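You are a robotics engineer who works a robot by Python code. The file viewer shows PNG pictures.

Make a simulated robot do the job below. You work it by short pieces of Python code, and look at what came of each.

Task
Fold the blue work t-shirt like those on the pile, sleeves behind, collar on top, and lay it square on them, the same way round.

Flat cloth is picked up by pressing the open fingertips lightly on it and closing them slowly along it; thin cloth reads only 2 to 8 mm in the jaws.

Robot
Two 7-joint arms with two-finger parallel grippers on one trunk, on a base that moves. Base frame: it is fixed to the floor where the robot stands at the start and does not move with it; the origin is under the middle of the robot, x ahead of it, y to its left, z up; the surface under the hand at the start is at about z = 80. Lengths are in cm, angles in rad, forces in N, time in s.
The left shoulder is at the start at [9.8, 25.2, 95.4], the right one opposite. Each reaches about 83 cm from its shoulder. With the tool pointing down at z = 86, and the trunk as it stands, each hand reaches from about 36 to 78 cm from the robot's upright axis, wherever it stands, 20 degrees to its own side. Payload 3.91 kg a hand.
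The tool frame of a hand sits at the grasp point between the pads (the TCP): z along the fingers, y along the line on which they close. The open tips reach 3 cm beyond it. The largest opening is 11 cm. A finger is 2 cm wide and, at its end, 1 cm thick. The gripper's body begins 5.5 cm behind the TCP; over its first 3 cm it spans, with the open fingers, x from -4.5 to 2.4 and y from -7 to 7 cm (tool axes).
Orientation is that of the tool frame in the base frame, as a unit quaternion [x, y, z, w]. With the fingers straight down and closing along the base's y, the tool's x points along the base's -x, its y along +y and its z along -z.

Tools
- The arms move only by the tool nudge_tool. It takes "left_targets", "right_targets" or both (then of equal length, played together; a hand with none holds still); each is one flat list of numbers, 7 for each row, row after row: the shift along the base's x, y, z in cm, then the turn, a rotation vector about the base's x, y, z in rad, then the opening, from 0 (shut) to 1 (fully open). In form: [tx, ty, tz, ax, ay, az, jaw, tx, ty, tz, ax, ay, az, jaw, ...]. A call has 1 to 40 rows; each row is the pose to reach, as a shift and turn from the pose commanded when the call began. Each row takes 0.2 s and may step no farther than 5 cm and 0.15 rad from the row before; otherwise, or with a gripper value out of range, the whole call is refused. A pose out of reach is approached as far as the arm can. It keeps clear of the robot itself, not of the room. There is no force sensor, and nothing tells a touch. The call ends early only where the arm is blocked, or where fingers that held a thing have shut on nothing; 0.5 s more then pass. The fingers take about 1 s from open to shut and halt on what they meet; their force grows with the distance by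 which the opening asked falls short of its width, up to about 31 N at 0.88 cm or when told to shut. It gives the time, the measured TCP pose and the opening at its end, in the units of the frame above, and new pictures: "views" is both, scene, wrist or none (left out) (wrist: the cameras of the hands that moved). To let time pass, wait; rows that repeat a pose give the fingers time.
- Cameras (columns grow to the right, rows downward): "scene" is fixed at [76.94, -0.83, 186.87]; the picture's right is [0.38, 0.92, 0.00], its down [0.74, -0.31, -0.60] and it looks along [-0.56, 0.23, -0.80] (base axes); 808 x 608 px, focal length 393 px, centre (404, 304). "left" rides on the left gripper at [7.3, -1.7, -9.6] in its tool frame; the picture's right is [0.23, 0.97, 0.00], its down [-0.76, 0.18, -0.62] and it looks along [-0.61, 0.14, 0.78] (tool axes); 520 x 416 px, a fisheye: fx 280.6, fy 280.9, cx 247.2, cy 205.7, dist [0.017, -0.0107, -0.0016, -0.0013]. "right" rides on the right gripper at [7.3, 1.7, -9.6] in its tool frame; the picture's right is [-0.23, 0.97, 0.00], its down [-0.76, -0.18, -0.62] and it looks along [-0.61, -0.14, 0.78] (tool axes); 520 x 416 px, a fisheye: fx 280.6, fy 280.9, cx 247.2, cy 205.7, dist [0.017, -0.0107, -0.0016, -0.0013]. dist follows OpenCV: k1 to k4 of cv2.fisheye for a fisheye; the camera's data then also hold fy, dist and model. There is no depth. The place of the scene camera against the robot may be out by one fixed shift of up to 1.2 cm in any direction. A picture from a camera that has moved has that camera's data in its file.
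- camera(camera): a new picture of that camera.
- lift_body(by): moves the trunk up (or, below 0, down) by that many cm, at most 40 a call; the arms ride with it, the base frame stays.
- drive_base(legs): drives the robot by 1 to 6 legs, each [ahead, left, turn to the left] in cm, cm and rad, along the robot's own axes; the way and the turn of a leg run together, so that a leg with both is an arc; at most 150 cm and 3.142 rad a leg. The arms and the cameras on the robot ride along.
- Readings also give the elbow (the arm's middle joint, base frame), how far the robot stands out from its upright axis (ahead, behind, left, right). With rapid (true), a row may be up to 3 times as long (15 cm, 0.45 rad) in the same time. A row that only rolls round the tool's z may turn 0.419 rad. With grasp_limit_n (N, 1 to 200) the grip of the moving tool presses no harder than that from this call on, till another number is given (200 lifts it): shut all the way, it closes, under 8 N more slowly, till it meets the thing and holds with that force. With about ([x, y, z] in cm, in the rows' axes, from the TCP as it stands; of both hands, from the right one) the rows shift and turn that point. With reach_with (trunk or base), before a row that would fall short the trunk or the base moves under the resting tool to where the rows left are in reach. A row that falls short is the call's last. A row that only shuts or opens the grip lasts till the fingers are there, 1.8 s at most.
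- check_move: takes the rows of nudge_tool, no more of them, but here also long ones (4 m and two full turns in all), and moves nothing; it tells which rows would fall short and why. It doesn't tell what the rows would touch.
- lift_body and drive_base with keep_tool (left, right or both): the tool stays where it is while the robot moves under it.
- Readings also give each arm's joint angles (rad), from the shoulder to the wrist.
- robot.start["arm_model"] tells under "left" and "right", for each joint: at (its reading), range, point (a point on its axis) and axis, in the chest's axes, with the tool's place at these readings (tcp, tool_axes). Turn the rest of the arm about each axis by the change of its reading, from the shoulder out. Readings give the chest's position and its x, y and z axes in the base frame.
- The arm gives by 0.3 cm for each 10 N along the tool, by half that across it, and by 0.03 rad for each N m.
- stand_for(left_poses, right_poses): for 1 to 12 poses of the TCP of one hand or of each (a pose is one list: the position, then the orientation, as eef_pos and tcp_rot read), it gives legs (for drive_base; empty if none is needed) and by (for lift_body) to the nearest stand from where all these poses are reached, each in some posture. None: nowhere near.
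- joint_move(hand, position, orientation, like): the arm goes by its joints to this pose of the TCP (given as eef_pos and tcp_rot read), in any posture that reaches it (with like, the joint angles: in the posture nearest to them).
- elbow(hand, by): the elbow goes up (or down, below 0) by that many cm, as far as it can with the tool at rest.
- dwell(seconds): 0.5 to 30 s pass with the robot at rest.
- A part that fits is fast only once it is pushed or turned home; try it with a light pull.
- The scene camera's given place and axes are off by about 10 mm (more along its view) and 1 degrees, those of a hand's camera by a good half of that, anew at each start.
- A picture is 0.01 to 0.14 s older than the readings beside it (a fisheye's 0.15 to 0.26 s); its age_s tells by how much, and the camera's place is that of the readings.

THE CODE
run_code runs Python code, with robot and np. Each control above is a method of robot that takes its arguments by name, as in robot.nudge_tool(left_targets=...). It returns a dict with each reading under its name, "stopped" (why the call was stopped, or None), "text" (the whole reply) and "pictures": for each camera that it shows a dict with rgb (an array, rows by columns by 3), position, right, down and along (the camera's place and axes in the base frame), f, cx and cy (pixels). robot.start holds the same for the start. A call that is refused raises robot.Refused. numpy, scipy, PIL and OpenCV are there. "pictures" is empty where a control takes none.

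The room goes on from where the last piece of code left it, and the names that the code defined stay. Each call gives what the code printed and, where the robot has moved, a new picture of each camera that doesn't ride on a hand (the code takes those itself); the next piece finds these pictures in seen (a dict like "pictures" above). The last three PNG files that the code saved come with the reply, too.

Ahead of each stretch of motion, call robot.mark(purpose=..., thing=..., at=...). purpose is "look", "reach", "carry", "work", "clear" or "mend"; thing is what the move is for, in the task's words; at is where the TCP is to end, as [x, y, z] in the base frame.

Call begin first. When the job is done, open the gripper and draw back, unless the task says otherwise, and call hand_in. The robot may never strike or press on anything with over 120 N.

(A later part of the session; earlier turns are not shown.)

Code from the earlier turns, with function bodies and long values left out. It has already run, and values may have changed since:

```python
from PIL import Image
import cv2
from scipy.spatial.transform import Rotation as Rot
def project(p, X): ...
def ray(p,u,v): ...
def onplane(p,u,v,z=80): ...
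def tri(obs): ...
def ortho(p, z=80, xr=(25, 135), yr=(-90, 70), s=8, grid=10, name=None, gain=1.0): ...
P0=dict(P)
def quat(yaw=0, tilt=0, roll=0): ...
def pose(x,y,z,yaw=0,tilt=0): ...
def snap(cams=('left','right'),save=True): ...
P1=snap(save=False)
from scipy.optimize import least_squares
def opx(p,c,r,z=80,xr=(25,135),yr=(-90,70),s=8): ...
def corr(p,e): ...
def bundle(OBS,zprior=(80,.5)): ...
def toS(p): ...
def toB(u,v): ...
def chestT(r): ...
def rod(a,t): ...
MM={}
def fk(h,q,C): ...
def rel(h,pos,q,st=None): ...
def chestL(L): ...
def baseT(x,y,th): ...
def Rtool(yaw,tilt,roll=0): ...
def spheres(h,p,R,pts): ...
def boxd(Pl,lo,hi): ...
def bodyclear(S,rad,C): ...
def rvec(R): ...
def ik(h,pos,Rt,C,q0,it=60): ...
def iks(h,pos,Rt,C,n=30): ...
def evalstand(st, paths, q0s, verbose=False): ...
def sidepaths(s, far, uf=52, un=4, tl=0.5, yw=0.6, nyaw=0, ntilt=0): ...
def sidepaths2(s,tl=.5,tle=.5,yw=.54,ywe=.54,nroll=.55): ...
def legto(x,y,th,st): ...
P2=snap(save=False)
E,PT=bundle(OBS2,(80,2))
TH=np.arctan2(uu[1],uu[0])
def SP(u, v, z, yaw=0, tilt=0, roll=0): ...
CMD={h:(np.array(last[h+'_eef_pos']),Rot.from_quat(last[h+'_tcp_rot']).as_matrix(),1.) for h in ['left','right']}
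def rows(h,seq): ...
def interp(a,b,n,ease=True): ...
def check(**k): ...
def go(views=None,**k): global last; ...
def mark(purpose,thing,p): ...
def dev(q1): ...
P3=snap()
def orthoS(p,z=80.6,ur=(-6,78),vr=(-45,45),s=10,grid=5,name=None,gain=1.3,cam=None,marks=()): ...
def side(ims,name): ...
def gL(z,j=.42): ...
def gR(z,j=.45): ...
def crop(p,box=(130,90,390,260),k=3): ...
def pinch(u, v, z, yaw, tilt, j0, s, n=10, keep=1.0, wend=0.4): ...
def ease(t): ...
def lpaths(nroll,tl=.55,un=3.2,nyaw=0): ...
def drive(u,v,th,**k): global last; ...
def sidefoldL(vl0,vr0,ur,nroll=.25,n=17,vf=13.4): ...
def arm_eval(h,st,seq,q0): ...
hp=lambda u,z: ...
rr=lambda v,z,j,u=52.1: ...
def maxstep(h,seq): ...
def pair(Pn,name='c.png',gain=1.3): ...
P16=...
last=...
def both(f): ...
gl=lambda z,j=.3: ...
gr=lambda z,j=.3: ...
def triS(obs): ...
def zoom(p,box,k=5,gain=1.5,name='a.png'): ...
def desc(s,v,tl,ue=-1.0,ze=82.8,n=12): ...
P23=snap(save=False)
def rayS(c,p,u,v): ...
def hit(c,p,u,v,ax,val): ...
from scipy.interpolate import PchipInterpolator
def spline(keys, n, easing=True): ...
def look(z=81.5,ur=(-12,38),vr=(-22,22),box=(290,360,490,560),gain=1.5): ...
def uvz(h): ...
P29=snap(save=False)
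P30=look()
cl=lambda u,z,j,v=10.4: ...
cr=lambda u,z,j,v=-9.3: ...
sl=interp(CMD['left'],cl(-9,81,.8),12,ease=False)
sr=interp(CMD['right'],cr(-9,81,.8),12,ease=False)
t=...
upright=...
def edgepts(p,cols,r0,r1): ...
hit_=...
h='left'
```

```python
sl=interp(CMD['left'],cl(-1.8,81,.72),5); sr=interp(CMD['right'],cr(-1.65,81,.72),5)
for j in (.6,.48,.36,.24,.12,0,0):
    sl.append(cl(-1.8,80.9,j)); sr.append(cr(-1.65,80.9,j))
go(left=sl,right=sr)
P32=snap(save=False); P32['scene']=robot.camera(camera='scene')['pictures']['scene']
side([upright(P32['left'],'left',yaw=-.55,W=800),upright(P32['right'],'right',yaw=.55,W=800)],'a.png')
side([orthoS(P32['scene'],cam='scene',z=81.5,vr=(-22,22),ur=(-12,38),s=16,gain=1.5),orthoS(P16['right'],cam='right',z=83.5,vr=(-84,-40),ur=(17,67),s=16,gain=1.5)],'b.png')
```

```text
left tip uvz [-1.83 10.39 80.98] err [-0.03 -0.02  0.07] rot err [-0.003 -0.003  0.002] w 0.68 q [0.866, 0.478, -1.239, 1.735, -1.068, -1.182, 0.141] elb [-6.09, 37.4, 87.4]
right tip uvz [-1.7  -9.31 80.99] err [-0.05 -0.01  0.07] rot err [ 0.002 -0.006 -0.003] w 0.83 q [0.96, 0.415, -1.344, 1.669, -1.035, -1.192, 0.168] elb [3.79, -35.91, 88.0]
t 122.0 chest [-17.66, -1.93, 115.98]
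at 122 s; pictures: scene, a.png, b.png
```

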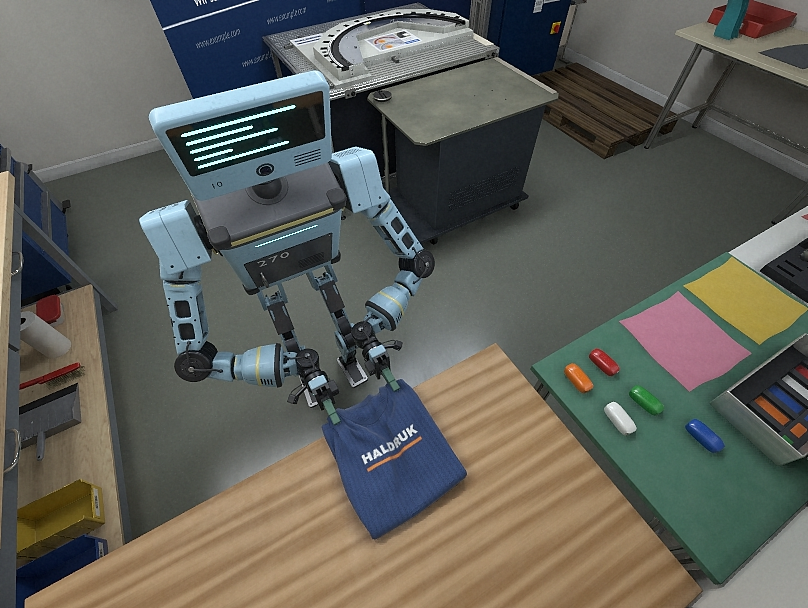

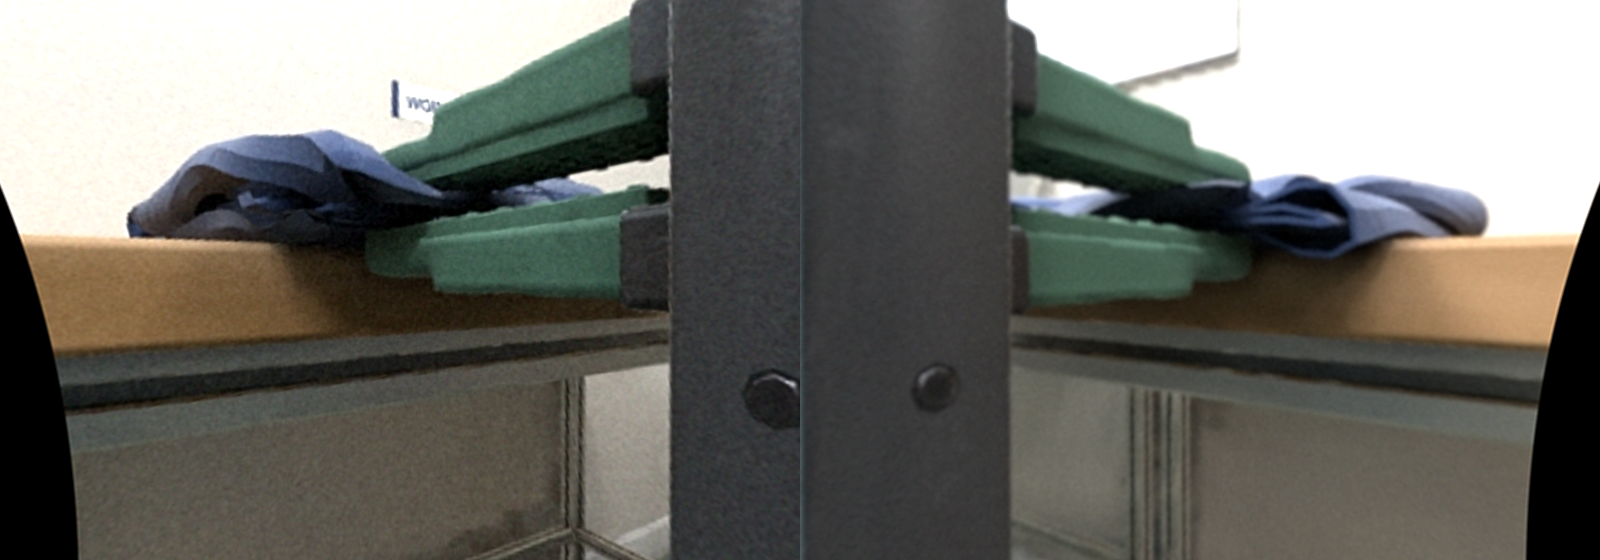

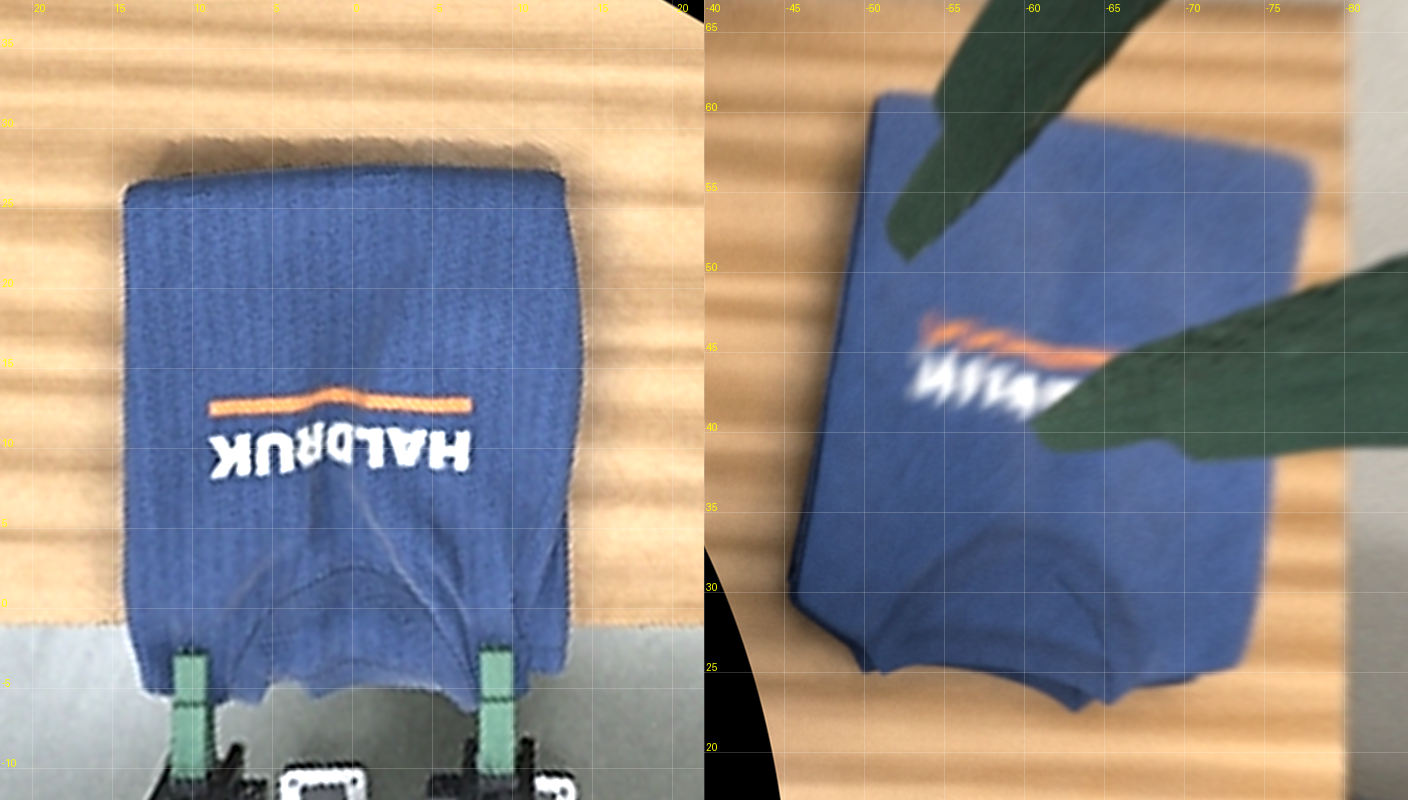

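```python
views=[('left',P1['left']),('right',P1['right']),('right',P2['right']),('right',P16['right'])]
def stripe_mask(c,p,z):
    im=np.array(orthoS(p,cam=c,z=z,vr=(-84,-40),ur=(17,67),s=8,gain=1,grid=1000)).astype(float)
    return im
for z in (82.5,83,83.5,84,84.5,85):
    out=[]
    for c,p in views:
        im=stripe_mask(c,p,z); sub=im[int((67-50)*8):int((67-39)*8),int((-40+51)*8):int((-40+58)*8)]
        red=sub[...,0]-sub[...,2]; m=(red>red.max()*.4+red.min()*.6*0)&(red>-10)
        ys,xs=np.nonzero(m); 
        out.append((round(50-ys[xs<xs.min()+12].mean()/8,2),round(-51-xs.min()/8,2)))
    print(z,out)
side([orthoS(p,cam=c,z=83.5,vr=(-82,-42),ur=(17,67),s=10,gain=1.5) for c,p in views],'a.png')
im=upright(P3['right'],'right',yaw=-1.45,pitch=.5,W=1000,H=600,f=700,gain=1.8); im.save('b.png'); print(rayS('right',P3['right'],0,0)[0])
```

```text
82.5 [(np.float64(47.31), np.float64(-56.5)), (np.float64(47.28), np.float64(-55.0)), (np.float64(46.79), np.float64(-55.0)), (np.float64(46.84), np.float64(-54.88))]
83 [(np.float64(46.92), np.float64(-55.88)), (np.float64(46.83), np.float64(-54.62)), (np.float64(46.51), np.float64(-54.62)), (np.float64(46.54), np.float64(-54.5))]
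83.5 [(np.float64(46.53), np.float64(-55.25)), (np.float64(46.4), np.float64(-54.38)), (np.float64(46.24), np.float64(-54.38)), (np.float64(46.21), np.float64(-54.12))]
84 [(np.float64(46.13), np.float64(-54.62)), (np.float64(45.95), np.float64(-54.0)), (np.float64(45.97), np.float64(-54.0)), (np.float64(45.92), np.float64(-53.88))]
84.5 [(np.float64(45.71), np.float64(-53.88)), (np.float64(45.51), np.float64(-53.75)), (np.float64(45.72), np.float64(-53.75)), (np.float64(45.59), np.float64(-53.5))]
85 [(np.float64(45.33), np.float64(-53.25)), (np.float64(45.08), np.float64(-53.38)), (np.float64(45.45), np.float64(-53.38)), (np.float64(45.3), np.float64(-53.25))]
[ 42.15888903 -25.58836351  96.55004514]
at 122 s; pictures: a.png, b.png
```

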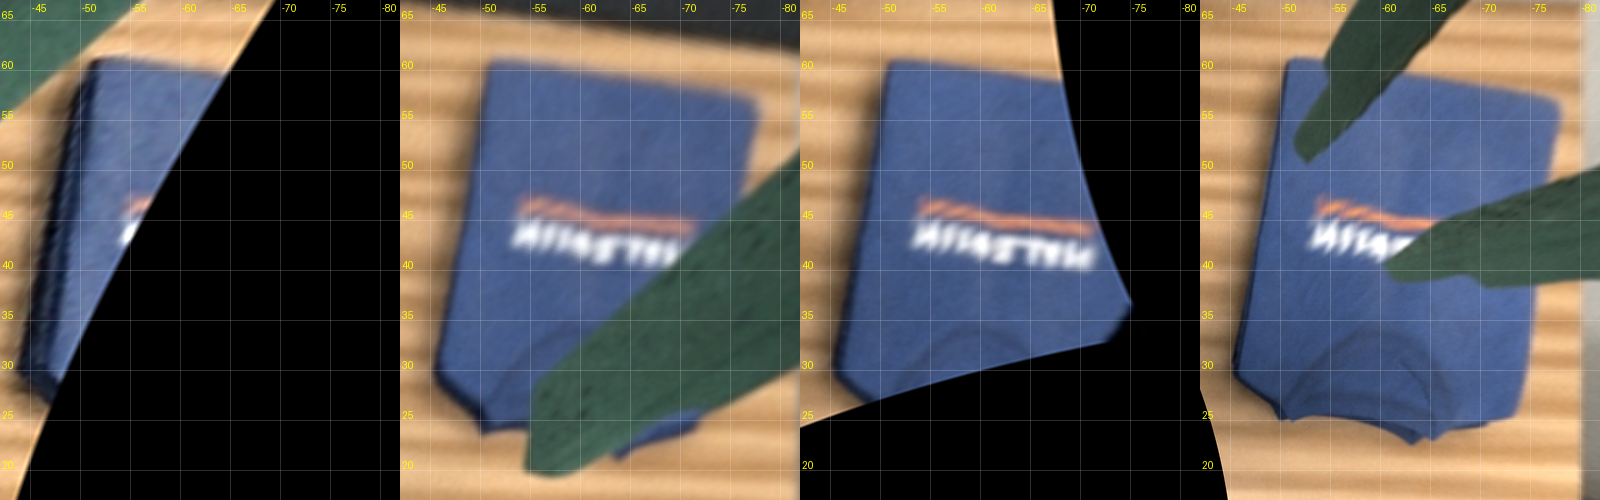

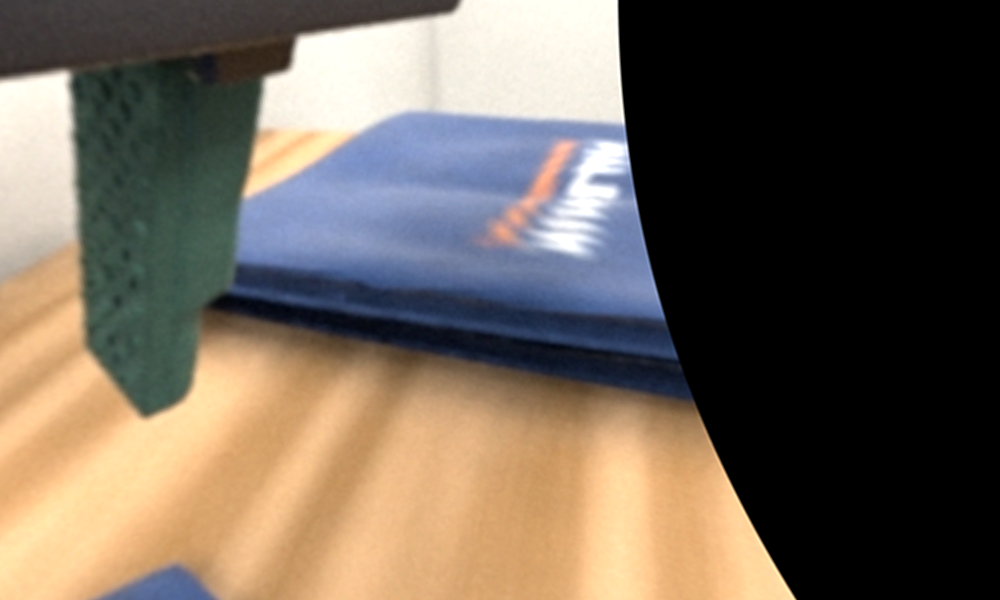

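```python
print(triS([('right',P1['right'],38,178),('right',P16['right'],38,319)]))
side([zoom(P1['right'],(0,0,130,240),k=3,name=None),zoom(P16['right'],(0,190,130,416),k=3,name=None),zoom(P0['right'],(0,0,130,240),k=3,name=None)],'a.png')
side([orthoS(p,cam=c,z=86,ur=(-45,25),vr=(-125,-70),s=8,gain=1.3) for c,p in (('right',P1['right']),('right',P16['right']),('scene',P0['scene']))],'b.png')
PH=-.152; ax_=np.array([np.cos(PH),np.sin(PH)]); lat=np.array([-ax_[1],ax_[0]]); FAR=np.array([58.35,-63.9])
def PPo(d,z,tilt,h,j=0,dl=0):
    # d: along the pile from its far edge (negative = nearer), tips of hand h
    s=1 if h=='left' else -1; uv=FAR+d*ax_+(s*9.85+.3+dl)*lat
    R=rod([0,0,1],TH+PH)@rod([0,1,0],-tilt)@np.diag([-1.,1,-1])@rod([0,0,1],s*np.pi/2)
    return np.r_[toB(*uv),z]-3*R[:,2],R,j
print(np.round(PPo(-31,85,np.pi/2,'left')[1],2),np.round(cl(0,0,0)[1],2))
for ub in (-16,-22):
  d=(ub-FAR[0])/ax_[0]; st=np.r_[FAR+d*ax_,PH,20]; print(st)
  for h in ('left','right'):
    seq=[]
    for dd,z,tl in [(0,120,.7),(-12,106,.9),(-31,85.5,1.13),(-38,88,1.13)]:
        p,R,_=PPo(dd,z,tl,h); tip=p+3*R[:,2]; seq.append((np.r_[toS(tip),tip[2]],rod([0,0,1],-TH)@R))
    arm_eval(h,st,seq,[1.6,.4,-1.2,1.5,.2,-1.2,-.5])
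```

```text
(array([ 12.3, -78. ,  98.6]), [array([ 4.3, 36.3]), array([-42.3, -41.5])])
[[ 0.02  0.    1.  ]
 [ 1.    0.   -0.02]
 [-0.    1.   -0.  ]] [[-0.13 -0.    0.99]
 [ 0.99  0.    0.13]
 [-0.    1.   -0.  ]]
[-16.         -52.51095376  -0.152       20.        ]
left [ 60. -54. 120.] [ 2.18  0.09 -1.01  0.83  0.85 -1.54 -0.97] e 0.0 body 4.5 ext 61.0 elb [ 26. -33. 122.]
left [ 48. -52. 106.] [ 1.77  0.45 -1.13  1.87  0.57 -1.63 -0.44] e 0.0 body 10.6 ext 42.9 elb [ 26. -21. 109.]
left [ 29. -49.  86.] [ 1.27  0.58 -1.66  2.32 -0.36 -1.76  0.01] e 0.0 body 10.7 ext 31.1 elb [ 17. -16.  95.]
left [ 22. -48.  88.] [ 1.21  0.52 -1.75  2.51 -0.5  -2.   -0.05] e 0.0 body 3.3 ext 25.8 elb [ 16. -18.  93.]
right [ 57. -73. 120.] [ 2.18  0.07 -1.01  0.81  0.84 -1.53 -0.97] e 0.0 body 4.2 ext 61.2 elb [ 18. -83. 122.]
right [ 45. -72. 106.] [ 1.77  0.44 -1.13  1.86  0.57 -1.64 -0.43] e 0.0 body 10.3 ext 43.1 elb [ 15. -95. 109.]
right [ 26. -69.  86.] [ 1.28  0.55 -1.67  2.31 -0.35 -1.77  0.01] e 0.0 body 10.7 ext 31.4 elb [  6. -96.  95.]
right [ 19. -68.  88.] [ 1.2   0.5  -1.74  2.49 -0.5  -2.01 -0.07] e 0.0 body 3.3 ext 26.2 elb [  5. -95.  92.]
[-22.         -51.59186462  -0.152       20.        ]
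left [ 60. -54. 120.] [ 2.35 -0.24 -1.05  0.03  0.95 -1.18 -1.33] e 2.1 body -0.6 ext 64.1 elb [ 15. -42. 127.]
left [ 48. -52. 106.] [ 2.97 -0.4  -0.45  0.03  1.53 -1.49 -3.  ] e 70.6 body -6.4 ext 64.1 elb [  1. -44. 141.]
left [ 29. -49.  86.] [ 2.97 -0.4  -0.39  0.03  1.57 -1.64 -3.  ] e 82.3 body -6.5 ext 64.1 elb [  1. -44. 141.]
left [ 22. -48.  88.] [ 2.97 -0.4  -0.36  0.03  1.58 -1.73 -3.  ] e 80.1 body -6.5 ext 64.1 elb [  1. -44. 141.]
right [ 57. -73. 120.] [ 2.35 -0.24 -1.06  0.03  0.95 -1.18 -1.31] e 2.3 body -0.7 ext 64.1 elb [ 11. -72. 127.]
right [ 45. -72. 106.] [ 2.97 -0.4  -0.47  0.03  1.53 -1.5  -3.  ] e 70.1 body -6.4 ext 64.1 elb [ -3. -66. 141.]
right [ 26. -69.  86.] [ 2.97 -0.4  -0.41  0.03  1.57 -1.64 -3.  ] e 81.8 body -6.5 ext 64.1 elb [ -3. -66. 141.]
right [ 19. -68.  88.] [ 2.97 -0.4  -0.38  0.03  1.58 -1.73 -3.  ] e 79.6 body -6.5 ext 64.1 elb [ -3. -66. 141.]
at 122 s; pictures: a.png, b.png
```

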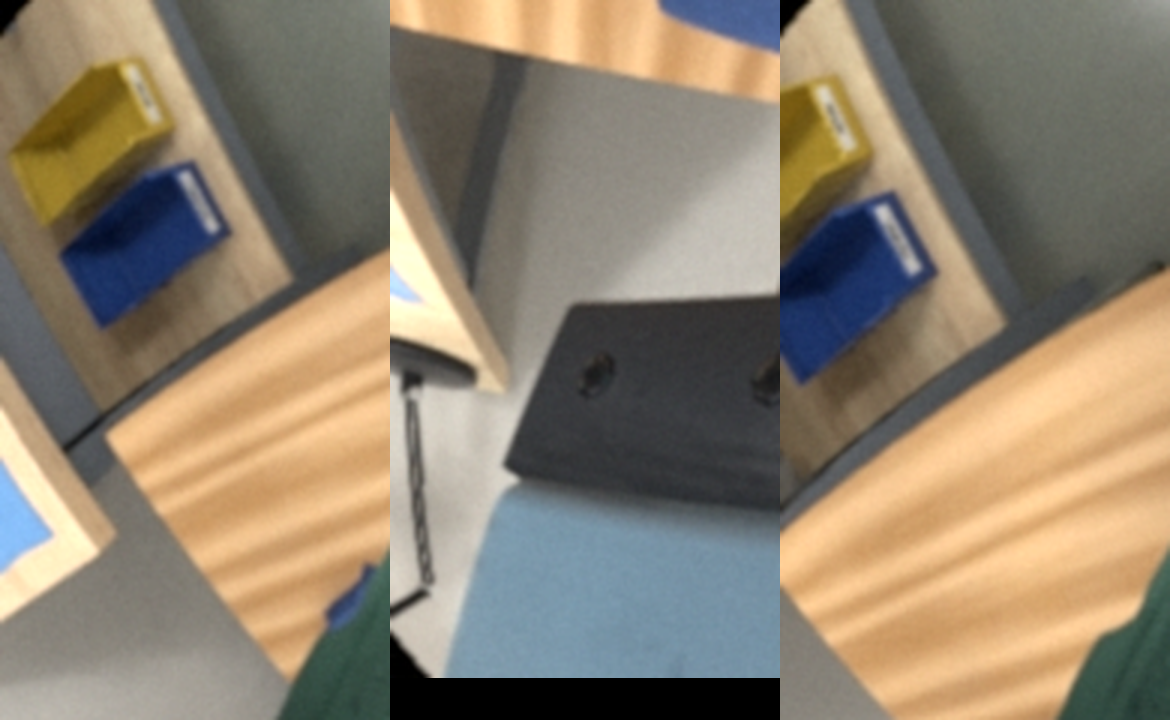

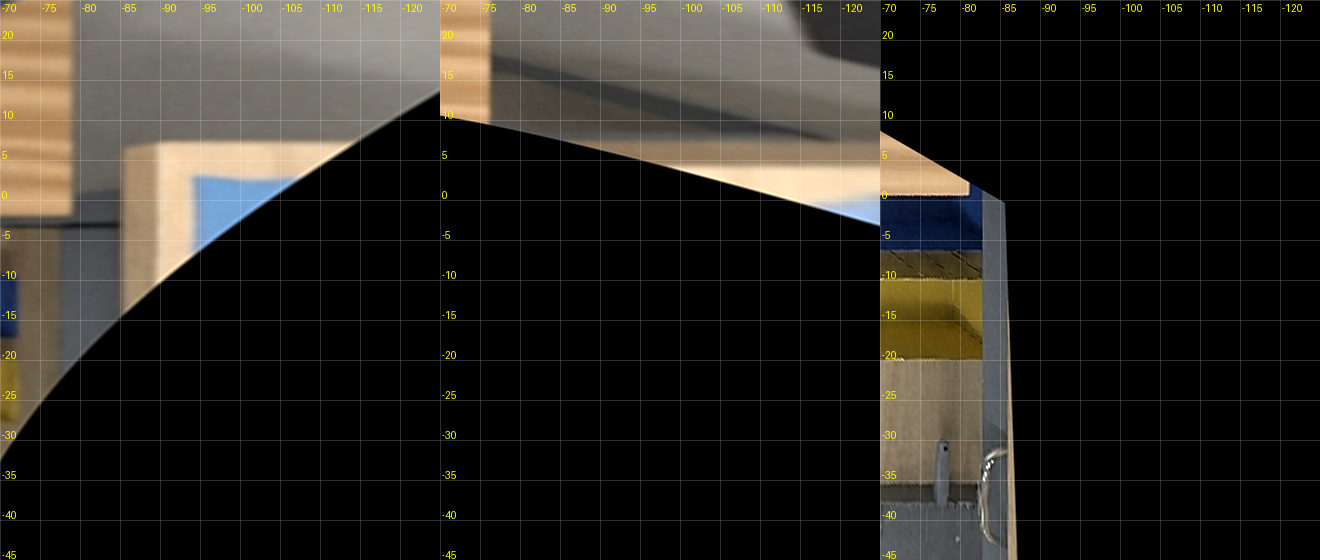

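```python
def toSp(pose):
    p,R=pose[:2]; return np.r_[toS(p),p[2]],rod([0,0,1],-TH)@R
def track(h,seq,C,q):
    out=[]
    for p,R in seq:
        q,e=ik(h,p,R,C,q,15); P_,RR,pts,_=fk(h,q,C); S,rad=spheres(h,P_,RR,pts); out.append((q,e,S,rad,pts))
    return out
def lin(keys,h,n=4):
    K=np.array(keys,float); out=[]
    for a,b in zip(K,K[1:]):
        for t in np.arange(1,n+1)/n: out.append(a+(b-a)*t)
    return out
st0=np.r_[toS(last['robot x, y, heading']),last['robot x, y, heading'][2]-TH]
def simulate(st,verbose=False):
    res={}
    for h in ('left','right'):
        C0=baseT(*st0)@chestL(st[3]); C2=baseT(*st[:3])@chestL(st[3]); T=baseT(*st0)@np.linalg.inv(baseT(*st[:3]))
        p1,R1=toSp(PPo(-4,120,1.25,h)); a=toSp(CMD[h]); a=(a[0]+[0,0,st[3]-20],a[1],0); b=(T[:3,:3]@p1+T[:3,3],T[:3,:3]@R1,0)
        o1=track(h,[x[:2] for x in interp(a,b,8)],C0,np.array(last[h+'_joint angles']))
        o2=track(h,[toSp(PPo(*k,h)) for k in lin([(-4,120,1.25),(-4,114,1.25),(-15,101,1.15),(-31,85.5,1.13),(-38,88,1.13)],h,2)],C2,o1[-1][0])
        res[h]=o2
        if verbose:
            for o in o1[-1:]+o2: print(h,np.round(o[0],2),round(o[1],1),np.round(o[4][3]))
    al=res['left']+res['right']
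    bench=min((boxd(o[2],np.array([-190,-160,0]),np.array([6.6,-85.6,89]))-o[3]).min() for o in res['right'])
    table=min((boxd(o[2][:7],np.array([-1.3,-85,78]),np.array([72,45,80.2]))-o[3][:7]).min() for o in al)
    return dict(err=max(o[1] for o in al),bench=bench,table=table,ext=max(np.linalg.norm(o[4][5]-o[4][1]) for o in al),mn=min(np.linalg.norm(o[4][5]-o[4][1]) for o in al),
        lim=min(np.min(np.minimum(o[0]-MM['left']['rng'][:,0],MM['left']['rng'][:,1]-o[0])) for o in al),body=min(bodyclear(o[2],o[3],C2).min() for o in al))
for L in (20,29):
    best=[]
    for th in (-.15,-.3,-.45):
        for ub in (-15,-19,-23,-27):
            for vb in (-50,-44,-38,-32):
                o=simulate((ub,vb,th,L)); sc=min(o['body']/5,o['lim']/.25,(64-o['ext'])/3,o['bench']/8,o['table']/5)-o['err']
                best.append((round(float(sc),2),ub,vb,th,{k:round(float(x),1) for k,x in o.items()}))
    best.sort(key=lambda a:-a[0]); print(L,*best[:6],sep='\n  ')
```

```text
20
  (0.22, -23, -32, -0.3, {'err': 0.0, 'bench': 2.9, 'table': 1.2, 'ext': 61.2, 'mn': 30.8, 'lim': 0.2, 'body': 2.7})
  (0.17, -23, -32, -0.45, {'err': 0.0, 'bench': 2.0, 'table': 0.9, 'ext': 62.7, 'mn': 34.1, 'lim': 0.1, 'body': 4.2})
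  (0.12, -23, -38, -0.15, {'err': 0.0, 'bench': 1.1, 'table': 0.9, 'ext': 61.1, 'mn': 27.1, 'lim': 0.0, 'body': 2.0})
  (0.06, -19, -32, -0.3, {'err': 0.0, 'bench': 3.0, 'table': 0.4, 'ext': 58.3, 'mn': 27.8, 'lim': 0.1, 'body': 3.5})
  (0.05, -27, -38, -0.3, {'err': 0.0, 'bench': 0.4, 'table': 1.8, 'ext': 61.9, 'mn': 33.4, 'lim': 0.3, 'body': 4.6})
  (-0.01, -23, -38, -0.3, {'err': 0.0, 'bench': 0.0, 'table': 0.7, 'ext': 57.9, 'mn': 30.1, 'lim': 0.2, 'body': 5.5})
29
  (0.94, -19, -32, -0.45, {'err': 0.0, 'bench': 7.9, 'table': 7.7, 'ext': 60.4, 'mn': 38.3, 'lim': 0.3, 'body': 4.8})
  (0.72, -15, -32, -0.45, {'err': 0.0, 'bench': 7.6, 'table': 7.0, 'ext': 56.6, 'mn': 35.6, 'lim': 0.2, 'body': 3.9})
  (0.71, -19, -38, -0.15, {'err': 0.0, 'bench': 6.1, 'table': 7.7, 'ext': 59.4, 'mn': 32.5, 'lim': 0.2, 'body': 3.6})
  (0.68, -23, -38, -0.3, {'err': 0.0, 'bench': 5.6, 'table': 8.5, 'ext': 59.6, 'mn': 37.6, 'lim': 0.4, 'body': 5.9})
  (0.65, -15, -38, -0.15, {'err': 0.0, 'bench': 6.4, 'table': 6.9, 'ext': 56.3, 'mn': 30.4, 'lim': 0.2, 'body': 4.0})
  (0.64, -19, -38, -0.3, {'err': 0.0, 'bench': 5.2, 'table': 7.6, 'ext': 55.8, 'mn': 34.9, 'lim': 0.3, 'body': 5.8})
at 122 s; pictures: none, as the robot has not moved
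```

```python
STP=(-20,-35,-.37); print(simulate(STP+(29,)))
def resync():
    for h in CMD: CMD[h]=(np.array(last[h+'_eef_pos']),Rot.from_quat(last[h+'_tcp_rot']).as_matrix(),CMD[h][2])
mark('carry','folded blue work t-shirt',PPo(-31,85.5,1.13,'right')[0])
last=robot.lift_body(by=9); print(last['text']); resync()
Bn=baseT(*last['robot x, y, heading']); Bt=baseT(*toB(*STP[:2]),TH+STP[2]); T=Bn@np.linalg.inv(Bt)
def back(pose): return T[:3,:3]@pose[0]+T[:3,3],T[:3,:3]@pose[1],pose[2]
tl_,tr_=back(PPo(-5,121,1.2,'left')),back(PPo(-5,121,1.2,'right'))
sl=interp(CMD['left'],tl_,16); sr=interp(CMD['right'],tr_,16)
print(maxstep('left',sl),maxstep('right',sr),toS(tl_[0]),toS(tr_[0]))
t=robot.check_move(left_targets=rows('left',sl),right_targets=rows('right',sr))['text']; print(t)
if 'every row' in t and not last['stopped']:
    go(left=sl,right=sr)
    P33=look(z=100,box=(290,370,500,570))
```

```text
{'err': np.float64(0.018995618838637495), 'bench': np.float64(6.473555558212416), 'table': np.float64(7.8057065428165515), 'ext': np.float64(58.82051733283504), 'mn': np.float64(36.99142084627477), 'lim': np.float64(0.31380102067371696), 'body': np.float64(5.359974404881928)}
t: 123.7
left_eef_pos: [29.05, 14.55, 89.81]
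left_tcp_rot: [0.467, 0.532, 0.53, 0.467]
left_gripper_width: 0.68
left_joint angles: [0.4, 0.265, -0.806, 1.566, -1.255, -0.801, 0.047]
left_elbow: [-14.41, 30.4, 93.59]
right_eef_pos: [31.85, -4.89, 89.77]
right_tcp_rot: [0.533, -0.467, 0.465, -0.531]
right_gripper_width: 0.79
right_joint angles: [0.468, 0.216, -0.88, 1.494, -1.248, -0.792, 0.061]
right_elbow: [-6.29, -31.1, 94.0]
trunk travel left (down, up): [-50.3, 1.1]
robot x, y, heading: [-21.77, -2.28, 0.099]
stands out: [56.0, 28.0, 39.0, 38.0]
chest position: [-22.57, -2.42, 125.37]
chest axes: [[0.9804, 0.0964, -0.1716], [-0.0978, 0.9952, 0.0], [0.1708, 0.0168, 0.9852]]
(np.float64(3.11), np.float64(0.033)) (np.float64(3.27), np.float64(0.033)) [16.4188967  7.5854136] [ 20.06491576 -11.77424923]
every row is in reach
left tip uvz [ 19.31   8.14 121.09] err [0.13 0.05 0.07] rot err [ 0.004 -0.007 -0.002] w 0.68 q [1.367, -0.098, -0.539, 1.03, -0.279, -1.197, -0.831] elb [8.91, 21.21, 115.4]
right tip uvz [ 22.85 -11.3  121.1 ] err [ 0.03 -0.03  0.08] rot err [ 0.002 -0.007 -0.003] w 0.79 q [1.527, 0.103, -0.82, 0.853, 0.457, -0.787, -1.136] elb [14.82, -25.3, 119.9]
t 127.5 chest [-22.57, -2.41, 125.4]
at 128 s; pictures: scene, c.png, b.png
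```

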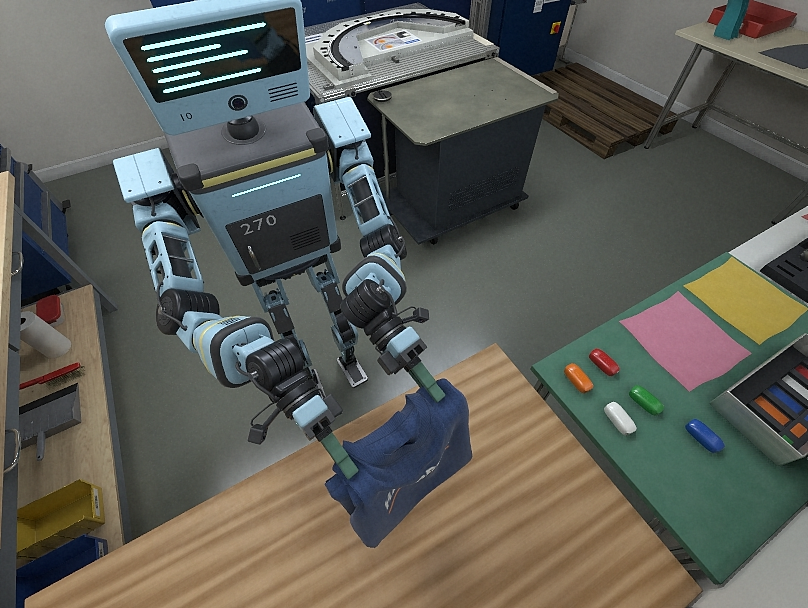

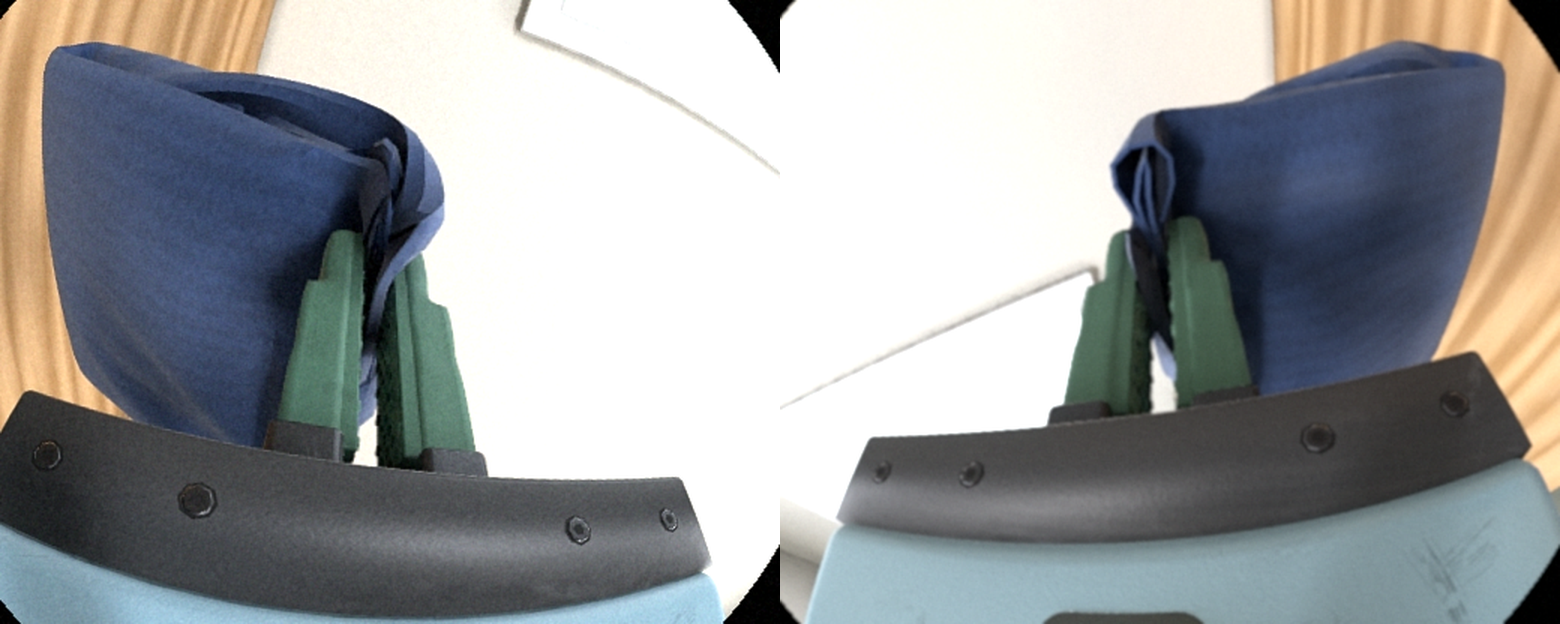

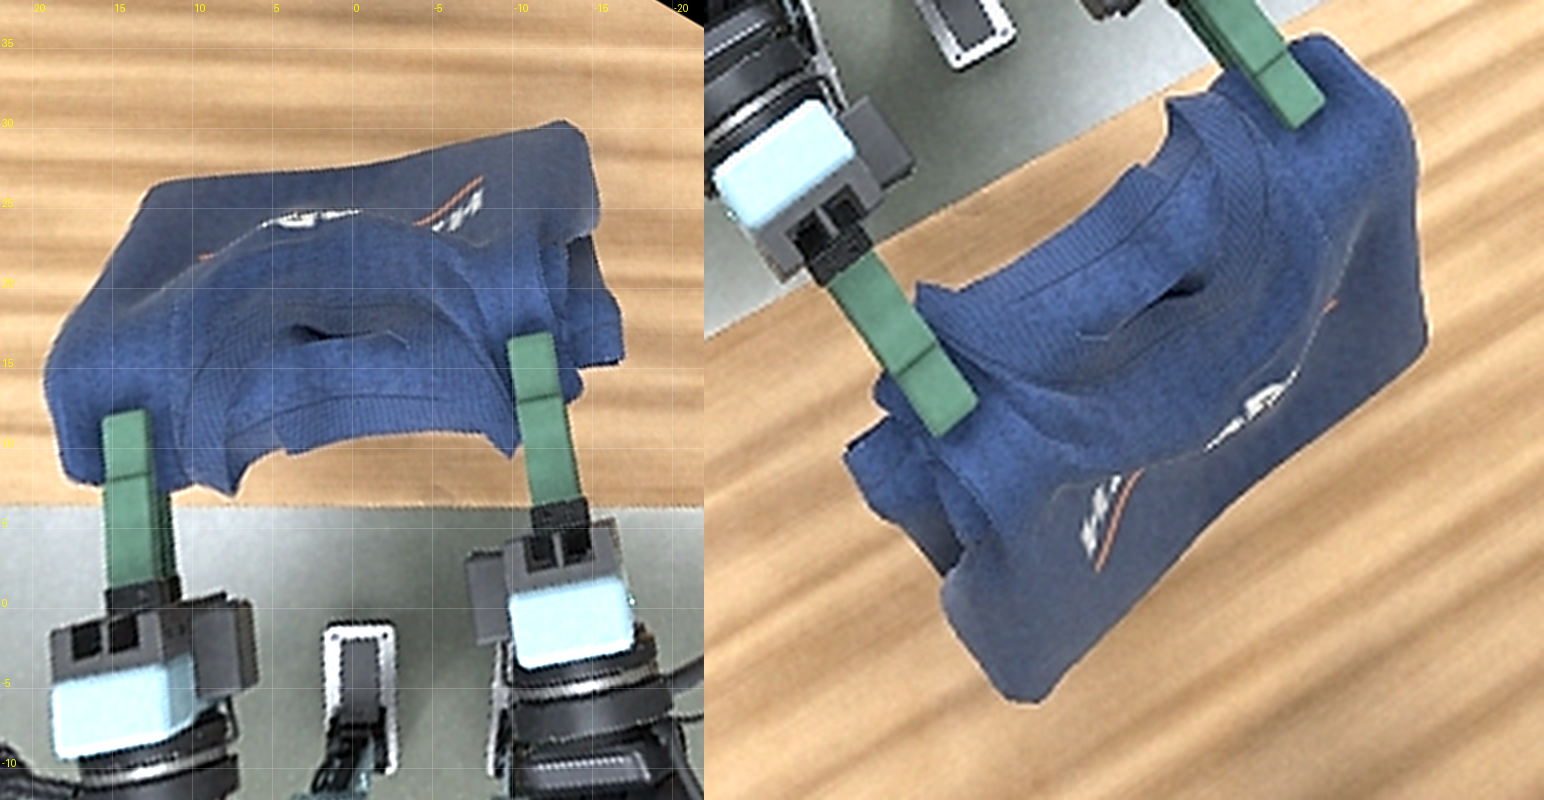

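```python
print(triS([('left',P33['left'],35,34),('scene',P33['scene'],470,456)]),triS([('right',P33['right'],479,41),('scene',P33['scene'],372,544)]))
Cl=np.linalg.inv(baseT(*last['robot x, y, heading']))@chestT(last)
_chestL=chestL
def chestL(L): return Cl if L>25 else _chestL(L)
bx,by=toB(*STP[:2]); leg=legto(bx,by,TH+STP[2],last); print(leg)
Bn=baseT(*last['robot x, y, heading'])
for f in np.linspace(0,1,6):
    dt=leg[2]*f; V=np.array([[np.sin(dt),-(1-np.cos(dt))],[1-np.cos(dt),np.sin(dt)]])/leg[2]
    Bf=Bn@baseT(*(V@leg[:2]),dt); Tf=Bf@np.linalg.inv(Bn)
    print(np.round(toS(Bf[:2,3]),1),[np.round(toS((Tf@np.r_[CMD[h][0],1])[:3]),1) for h in CMD],np.round(toS((Tf@np.r_[last['right_elbow'],1])[:3]),1))
for h in ('left','right'):
    o2=track(h,[toSp(PPo(*k,h)) for k in lin([(-5,121,1.2),(-3,115,1.2),(-15,101,1.15),(-31,85.5,1.13),(-38,88,1.13)],h,2)],baseT(*STP)@Cl,np.array(last[h+'_joint angles']))
    for o in o2: print(h,np.round(o[0],2),round(o[1],1),np.round(o[4][3]))
```

```text
(array([24.7, 13.5, 92.5]), [array([ 4.3, -7.3]), array([-3.9,  1. ])]) (array([ 28.6, -13.4,  88.6]), [array([-0.3, -1.7]), array([ 0.6, -0.9])])
[44.04585162486012, -27.251617165883054, -0.33815032711076887]
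[-57.5   0.3] [array([16.4,  7.6]), array([ 20.1, -11.8])] [-24.3 -27.3]
[-49.1  -5.7] [array([25.2, -3.4]), array([ 27.5, -23. ])] [-17.8 -35.5]
[-41.1 -12.3] [array([ 33.2, -15. ]), array([ 34.2, -34.7])] [-11.9 -44.1]
[-33.6 -19.4] [array([ 40.3, -27.2]), array([ 40. , -46.8])] [ -6.5 -53.1]
[-26.5 -27. ] [array([ 46.7, -39.7]), array([ 45. , -59.3])] [ -1.8 -62.4]
[-20. -35.] [array([ 52.2, -52.7]), array([ 49.2, -72.2])] [  2.2 -72.1]
left [ 1.34 -0.1  -0.55  0.98 -0.3  -1.13 -0.79] 0.0 [ 18. -28. 115.]
left [ 1.32 -0.1  -0.56  0.9  -0.32 -1.06 -0.75] 0.0 [ 17. -28. 114.]
left [ 1.07 -0.05 -0.61  1.22 -0.39 -1.18 -0.71] 0.0 [ 15. -25. 106.]
left [ 0.87 -0.02 -0.67  1.4  -0.48 -1.22 -0.64] 0.0 [ 11. -23. 101.]
left [ 0.63  0.01 -0.77  1.55 -0.63 -1.24 -0.52] 0.0 [  5. -20.  96.]
left [ 0.43  0.03 -0.88  1.57 -0.81 -1.23 -0.35] 0.0 [ -0. -17.  93.]
left [ 0.37  0.04 -0.91  1.68 -0.85 -1.3  -0.38] 0.0 [ -2. -16.  93.]
left [ 0.31  0.04 -0.95  1.78 -0.9  -1.37 -0.4 ] 0.0 [ -4. -15.  92.]
right [ 1.51  0.07 -0.83  0.76  0.46 -0.7  -1.16] 0.0 [  3. -71. 119.]
right [ 1.5   0.03 -0.84  0.63  0.47 -0.6  -1.19] 0.0 [  3. -70. 119.]
right [ 1.24  0.21 -0.86  1.11  0.29 -0.75 -0.98] 0.0 [ -2. -74. 111.]
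right [ 1.03  0.33 -0.86  1.38  0.16 -0.8  -0.86] 0.0 [ -7. -76. 106.]
right [ 0.77  0.44 -0.85  1.61 -0.03 -0.79 -0.74] 0.0 [-15. -77. 100.]
right [ 0.5   0.5  -0.82  1.72 -0.26 -0.7  -0.61] 0.0 [-22. -76.  97.]
right [ 0.42  0.57 -0.81  1.87 -0.27 -0.77 -0.6 ] 0.0 [-25. -77.  97.]
right [ 0.35  0.63 -0.79  2.   -0.3  -0.82 -0.58] 0.0 [-28. -78.  98.]
at 128 s; pictures: none, as the robot has not moved
```

```python
drive(*STP)
P34=snap(save=False); pair(P34)
def upv(Pn,name='a.png',pitch=.9,gain=1.6): side([upright(Pn['left'],'left',yaw=-.152-.35,pitch=pitch,W=800,H=800,f=420,gain=gain),upright(Pn['right'],'right',yaw=-.152+.35,pitch=pitch,W=800,H=800,f=420,gain=gain)],name)
side([orthoS(P34[c],cam=c,z=84,vr=(-86,-38),ur=(15,70),s=14,gain=1.5,marks=[(60.4,-50.45),(56.3,-77.35),(29.5,-45.5),(25.4,-72.8)]) for c in ('left','right')],'b.png')
print(last['left_elbow'],last['right_elbow'])
```

```text
leg [44.04585162486012, -27.251617165883054, -0.33815032711076887]
left tip uvz [ 54.66 -53.13 121.06] w 0.68
right tip uvz [ 51.45 -72.63 121.06] w 0.79
base uv [-20.67639046 -34.62380794] -0.3738496728892312 t 132.9
[56.39, -20.31, 115.39] [46.41, -66.11, 119.99]
at 133 s; pictures: scene, c.png, b.png
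```

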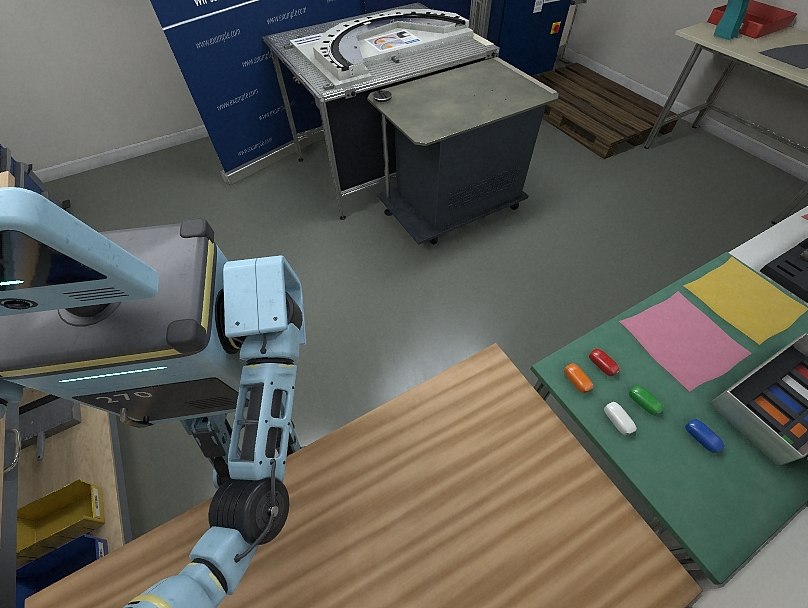

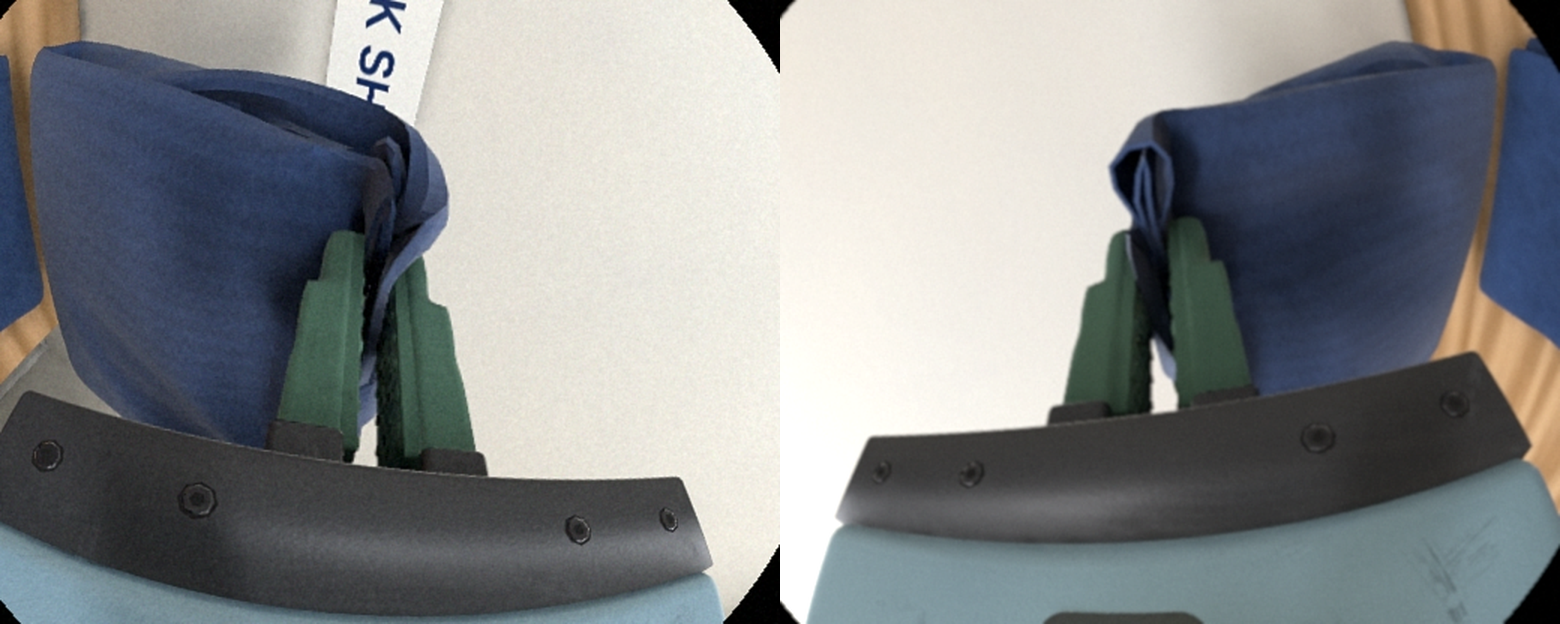

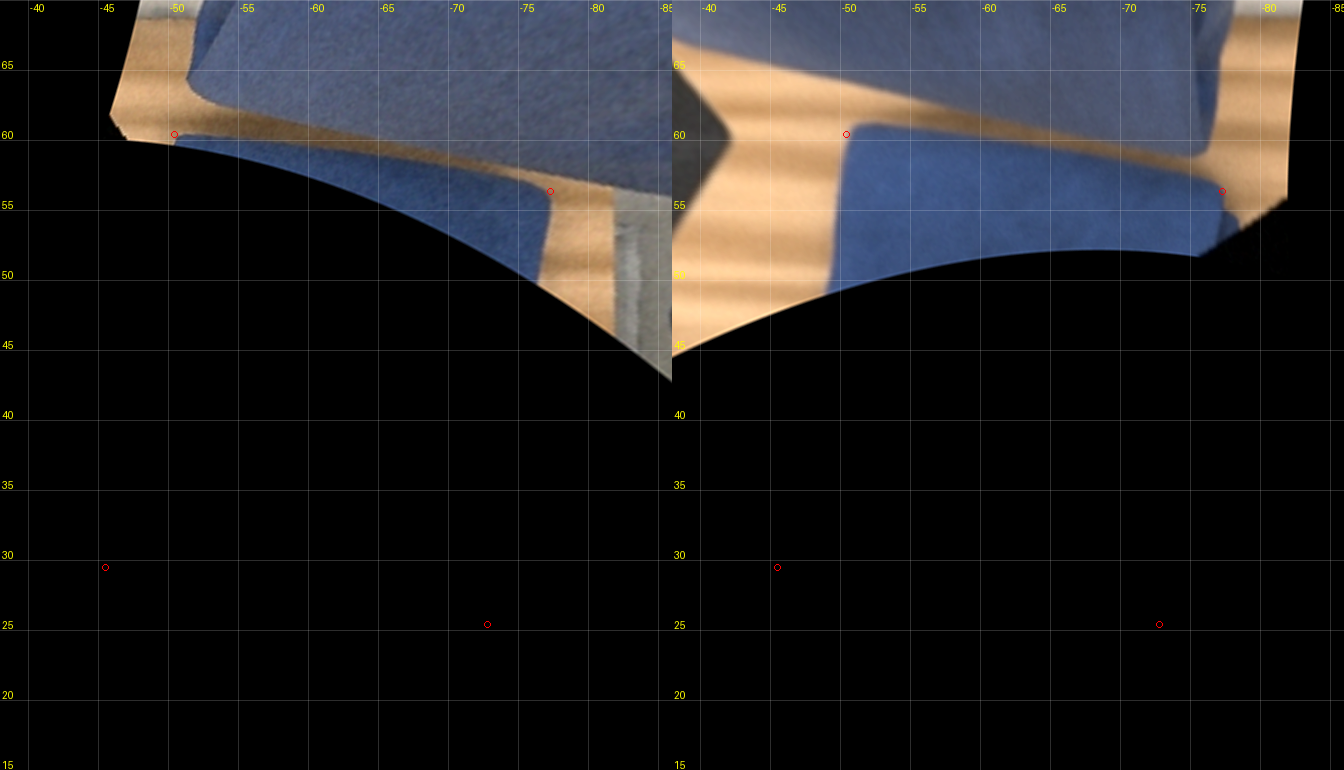

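```python
def pspline(keys,h,n,easing=True):
    K=np.array(keys,float); d=np.r_[0,np.cumsum(np.linalg.norm(np.diff(K[:,:2],axis=0),axis=1)+1e-3)]
    f=PchipInterpolator(d/d[-1],K)
    ts=[(.7*t+.3*(1-np.cos(np.pi*t))/2) if easing else t for t in np.arange(1,n+1)/n]
    return [PPo(k[0],k[1],k[2],h,0,k[3]) for k in f(ts)]
def pd(h):
    t=uvz(h); s=1 if h=='left' else -1; return round((t[:2]-FAR)@ax_,2),round(t[2],2),round((t[:2]-FAR)@lat-s*9.85-.3,2)
print(pd('left'),pd('right'))
def keys(h):
    d,z,dl=pd(h); return [(d,z,1.2,dl),(-5.9,116,1.2,0),(-12,109.5,1.15,0),(-20.5,100.5,1.1,0),(-25,94.8,1.1,0)]
sl=pspline(keys('left'),'left',17); sr=pspline(keys('right'),'right',17); print(maxstep('left',sl),maxstep('right',sr))
t=robot.check_move(left_targets=rows('left',sl+[PPo(-31,85.7,1.13,'left'),PPo(-39,86.5,1.13,'left')]),right_targets=rows('right',sr+[PPo(-31,85.7,1.13,'right'),PPo(-39,86.5,1.13,'right')]))['text']; print(t)
if 'every row' in t:
    go(left=sl,right=sr)
    P35=snap(save=False); upv(P35,pitch=.45); print(toS(last['left_elbow']),toS(last['right_elbow']))
    side([orthoS(P35[c],cam=c,z=84,vr=(-86,-38),ur=(15,70),s=14,gain=1.5,marks=[(60.4,-50.45),(56.3,-77.35),(29.5,-45.5),(25.4,-72.8)]) for c in ('left','right')],'b.png')
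```

```text
(np.float64(-5.27), np.float64(121.06), np.float64(-0.06)) (np.float64(-5.5), np.float64(121.06), np.float64(-0.13))
(np.float64(2.37), np.float64(0.016)) (np.float64(2.4), np.float64(0.016))
every row is in reach
left tip uvz [ 35.1  -50.05  94.82] err [-0.08  0.02  0.02] rot err [-0.004 -0.001  0.   ] w 0.68 q [0.632, 0.009, -0.778, 1.632, -0.588, -1.337, -0.567] elb [42.59, -13.8, 96.2]
right tip uvz [ 32.13 -69.57  94.83] err [-0.06 -0.02  0.02] rot err [ 0.001 -0.003  0.   ] w 0.79 q [0.777, 0.478, -0.846, 1.705, 0.047, -0.88, -0.764] elb [29.9, -74.51, 101.09]
t 138.5 chest [18.83, -32.05, 125.4]
[  4.76518563 -19.49399941] [-15.73756683 -78.02926521]
at 139 s; pictures: scene, a.png, b.png
```

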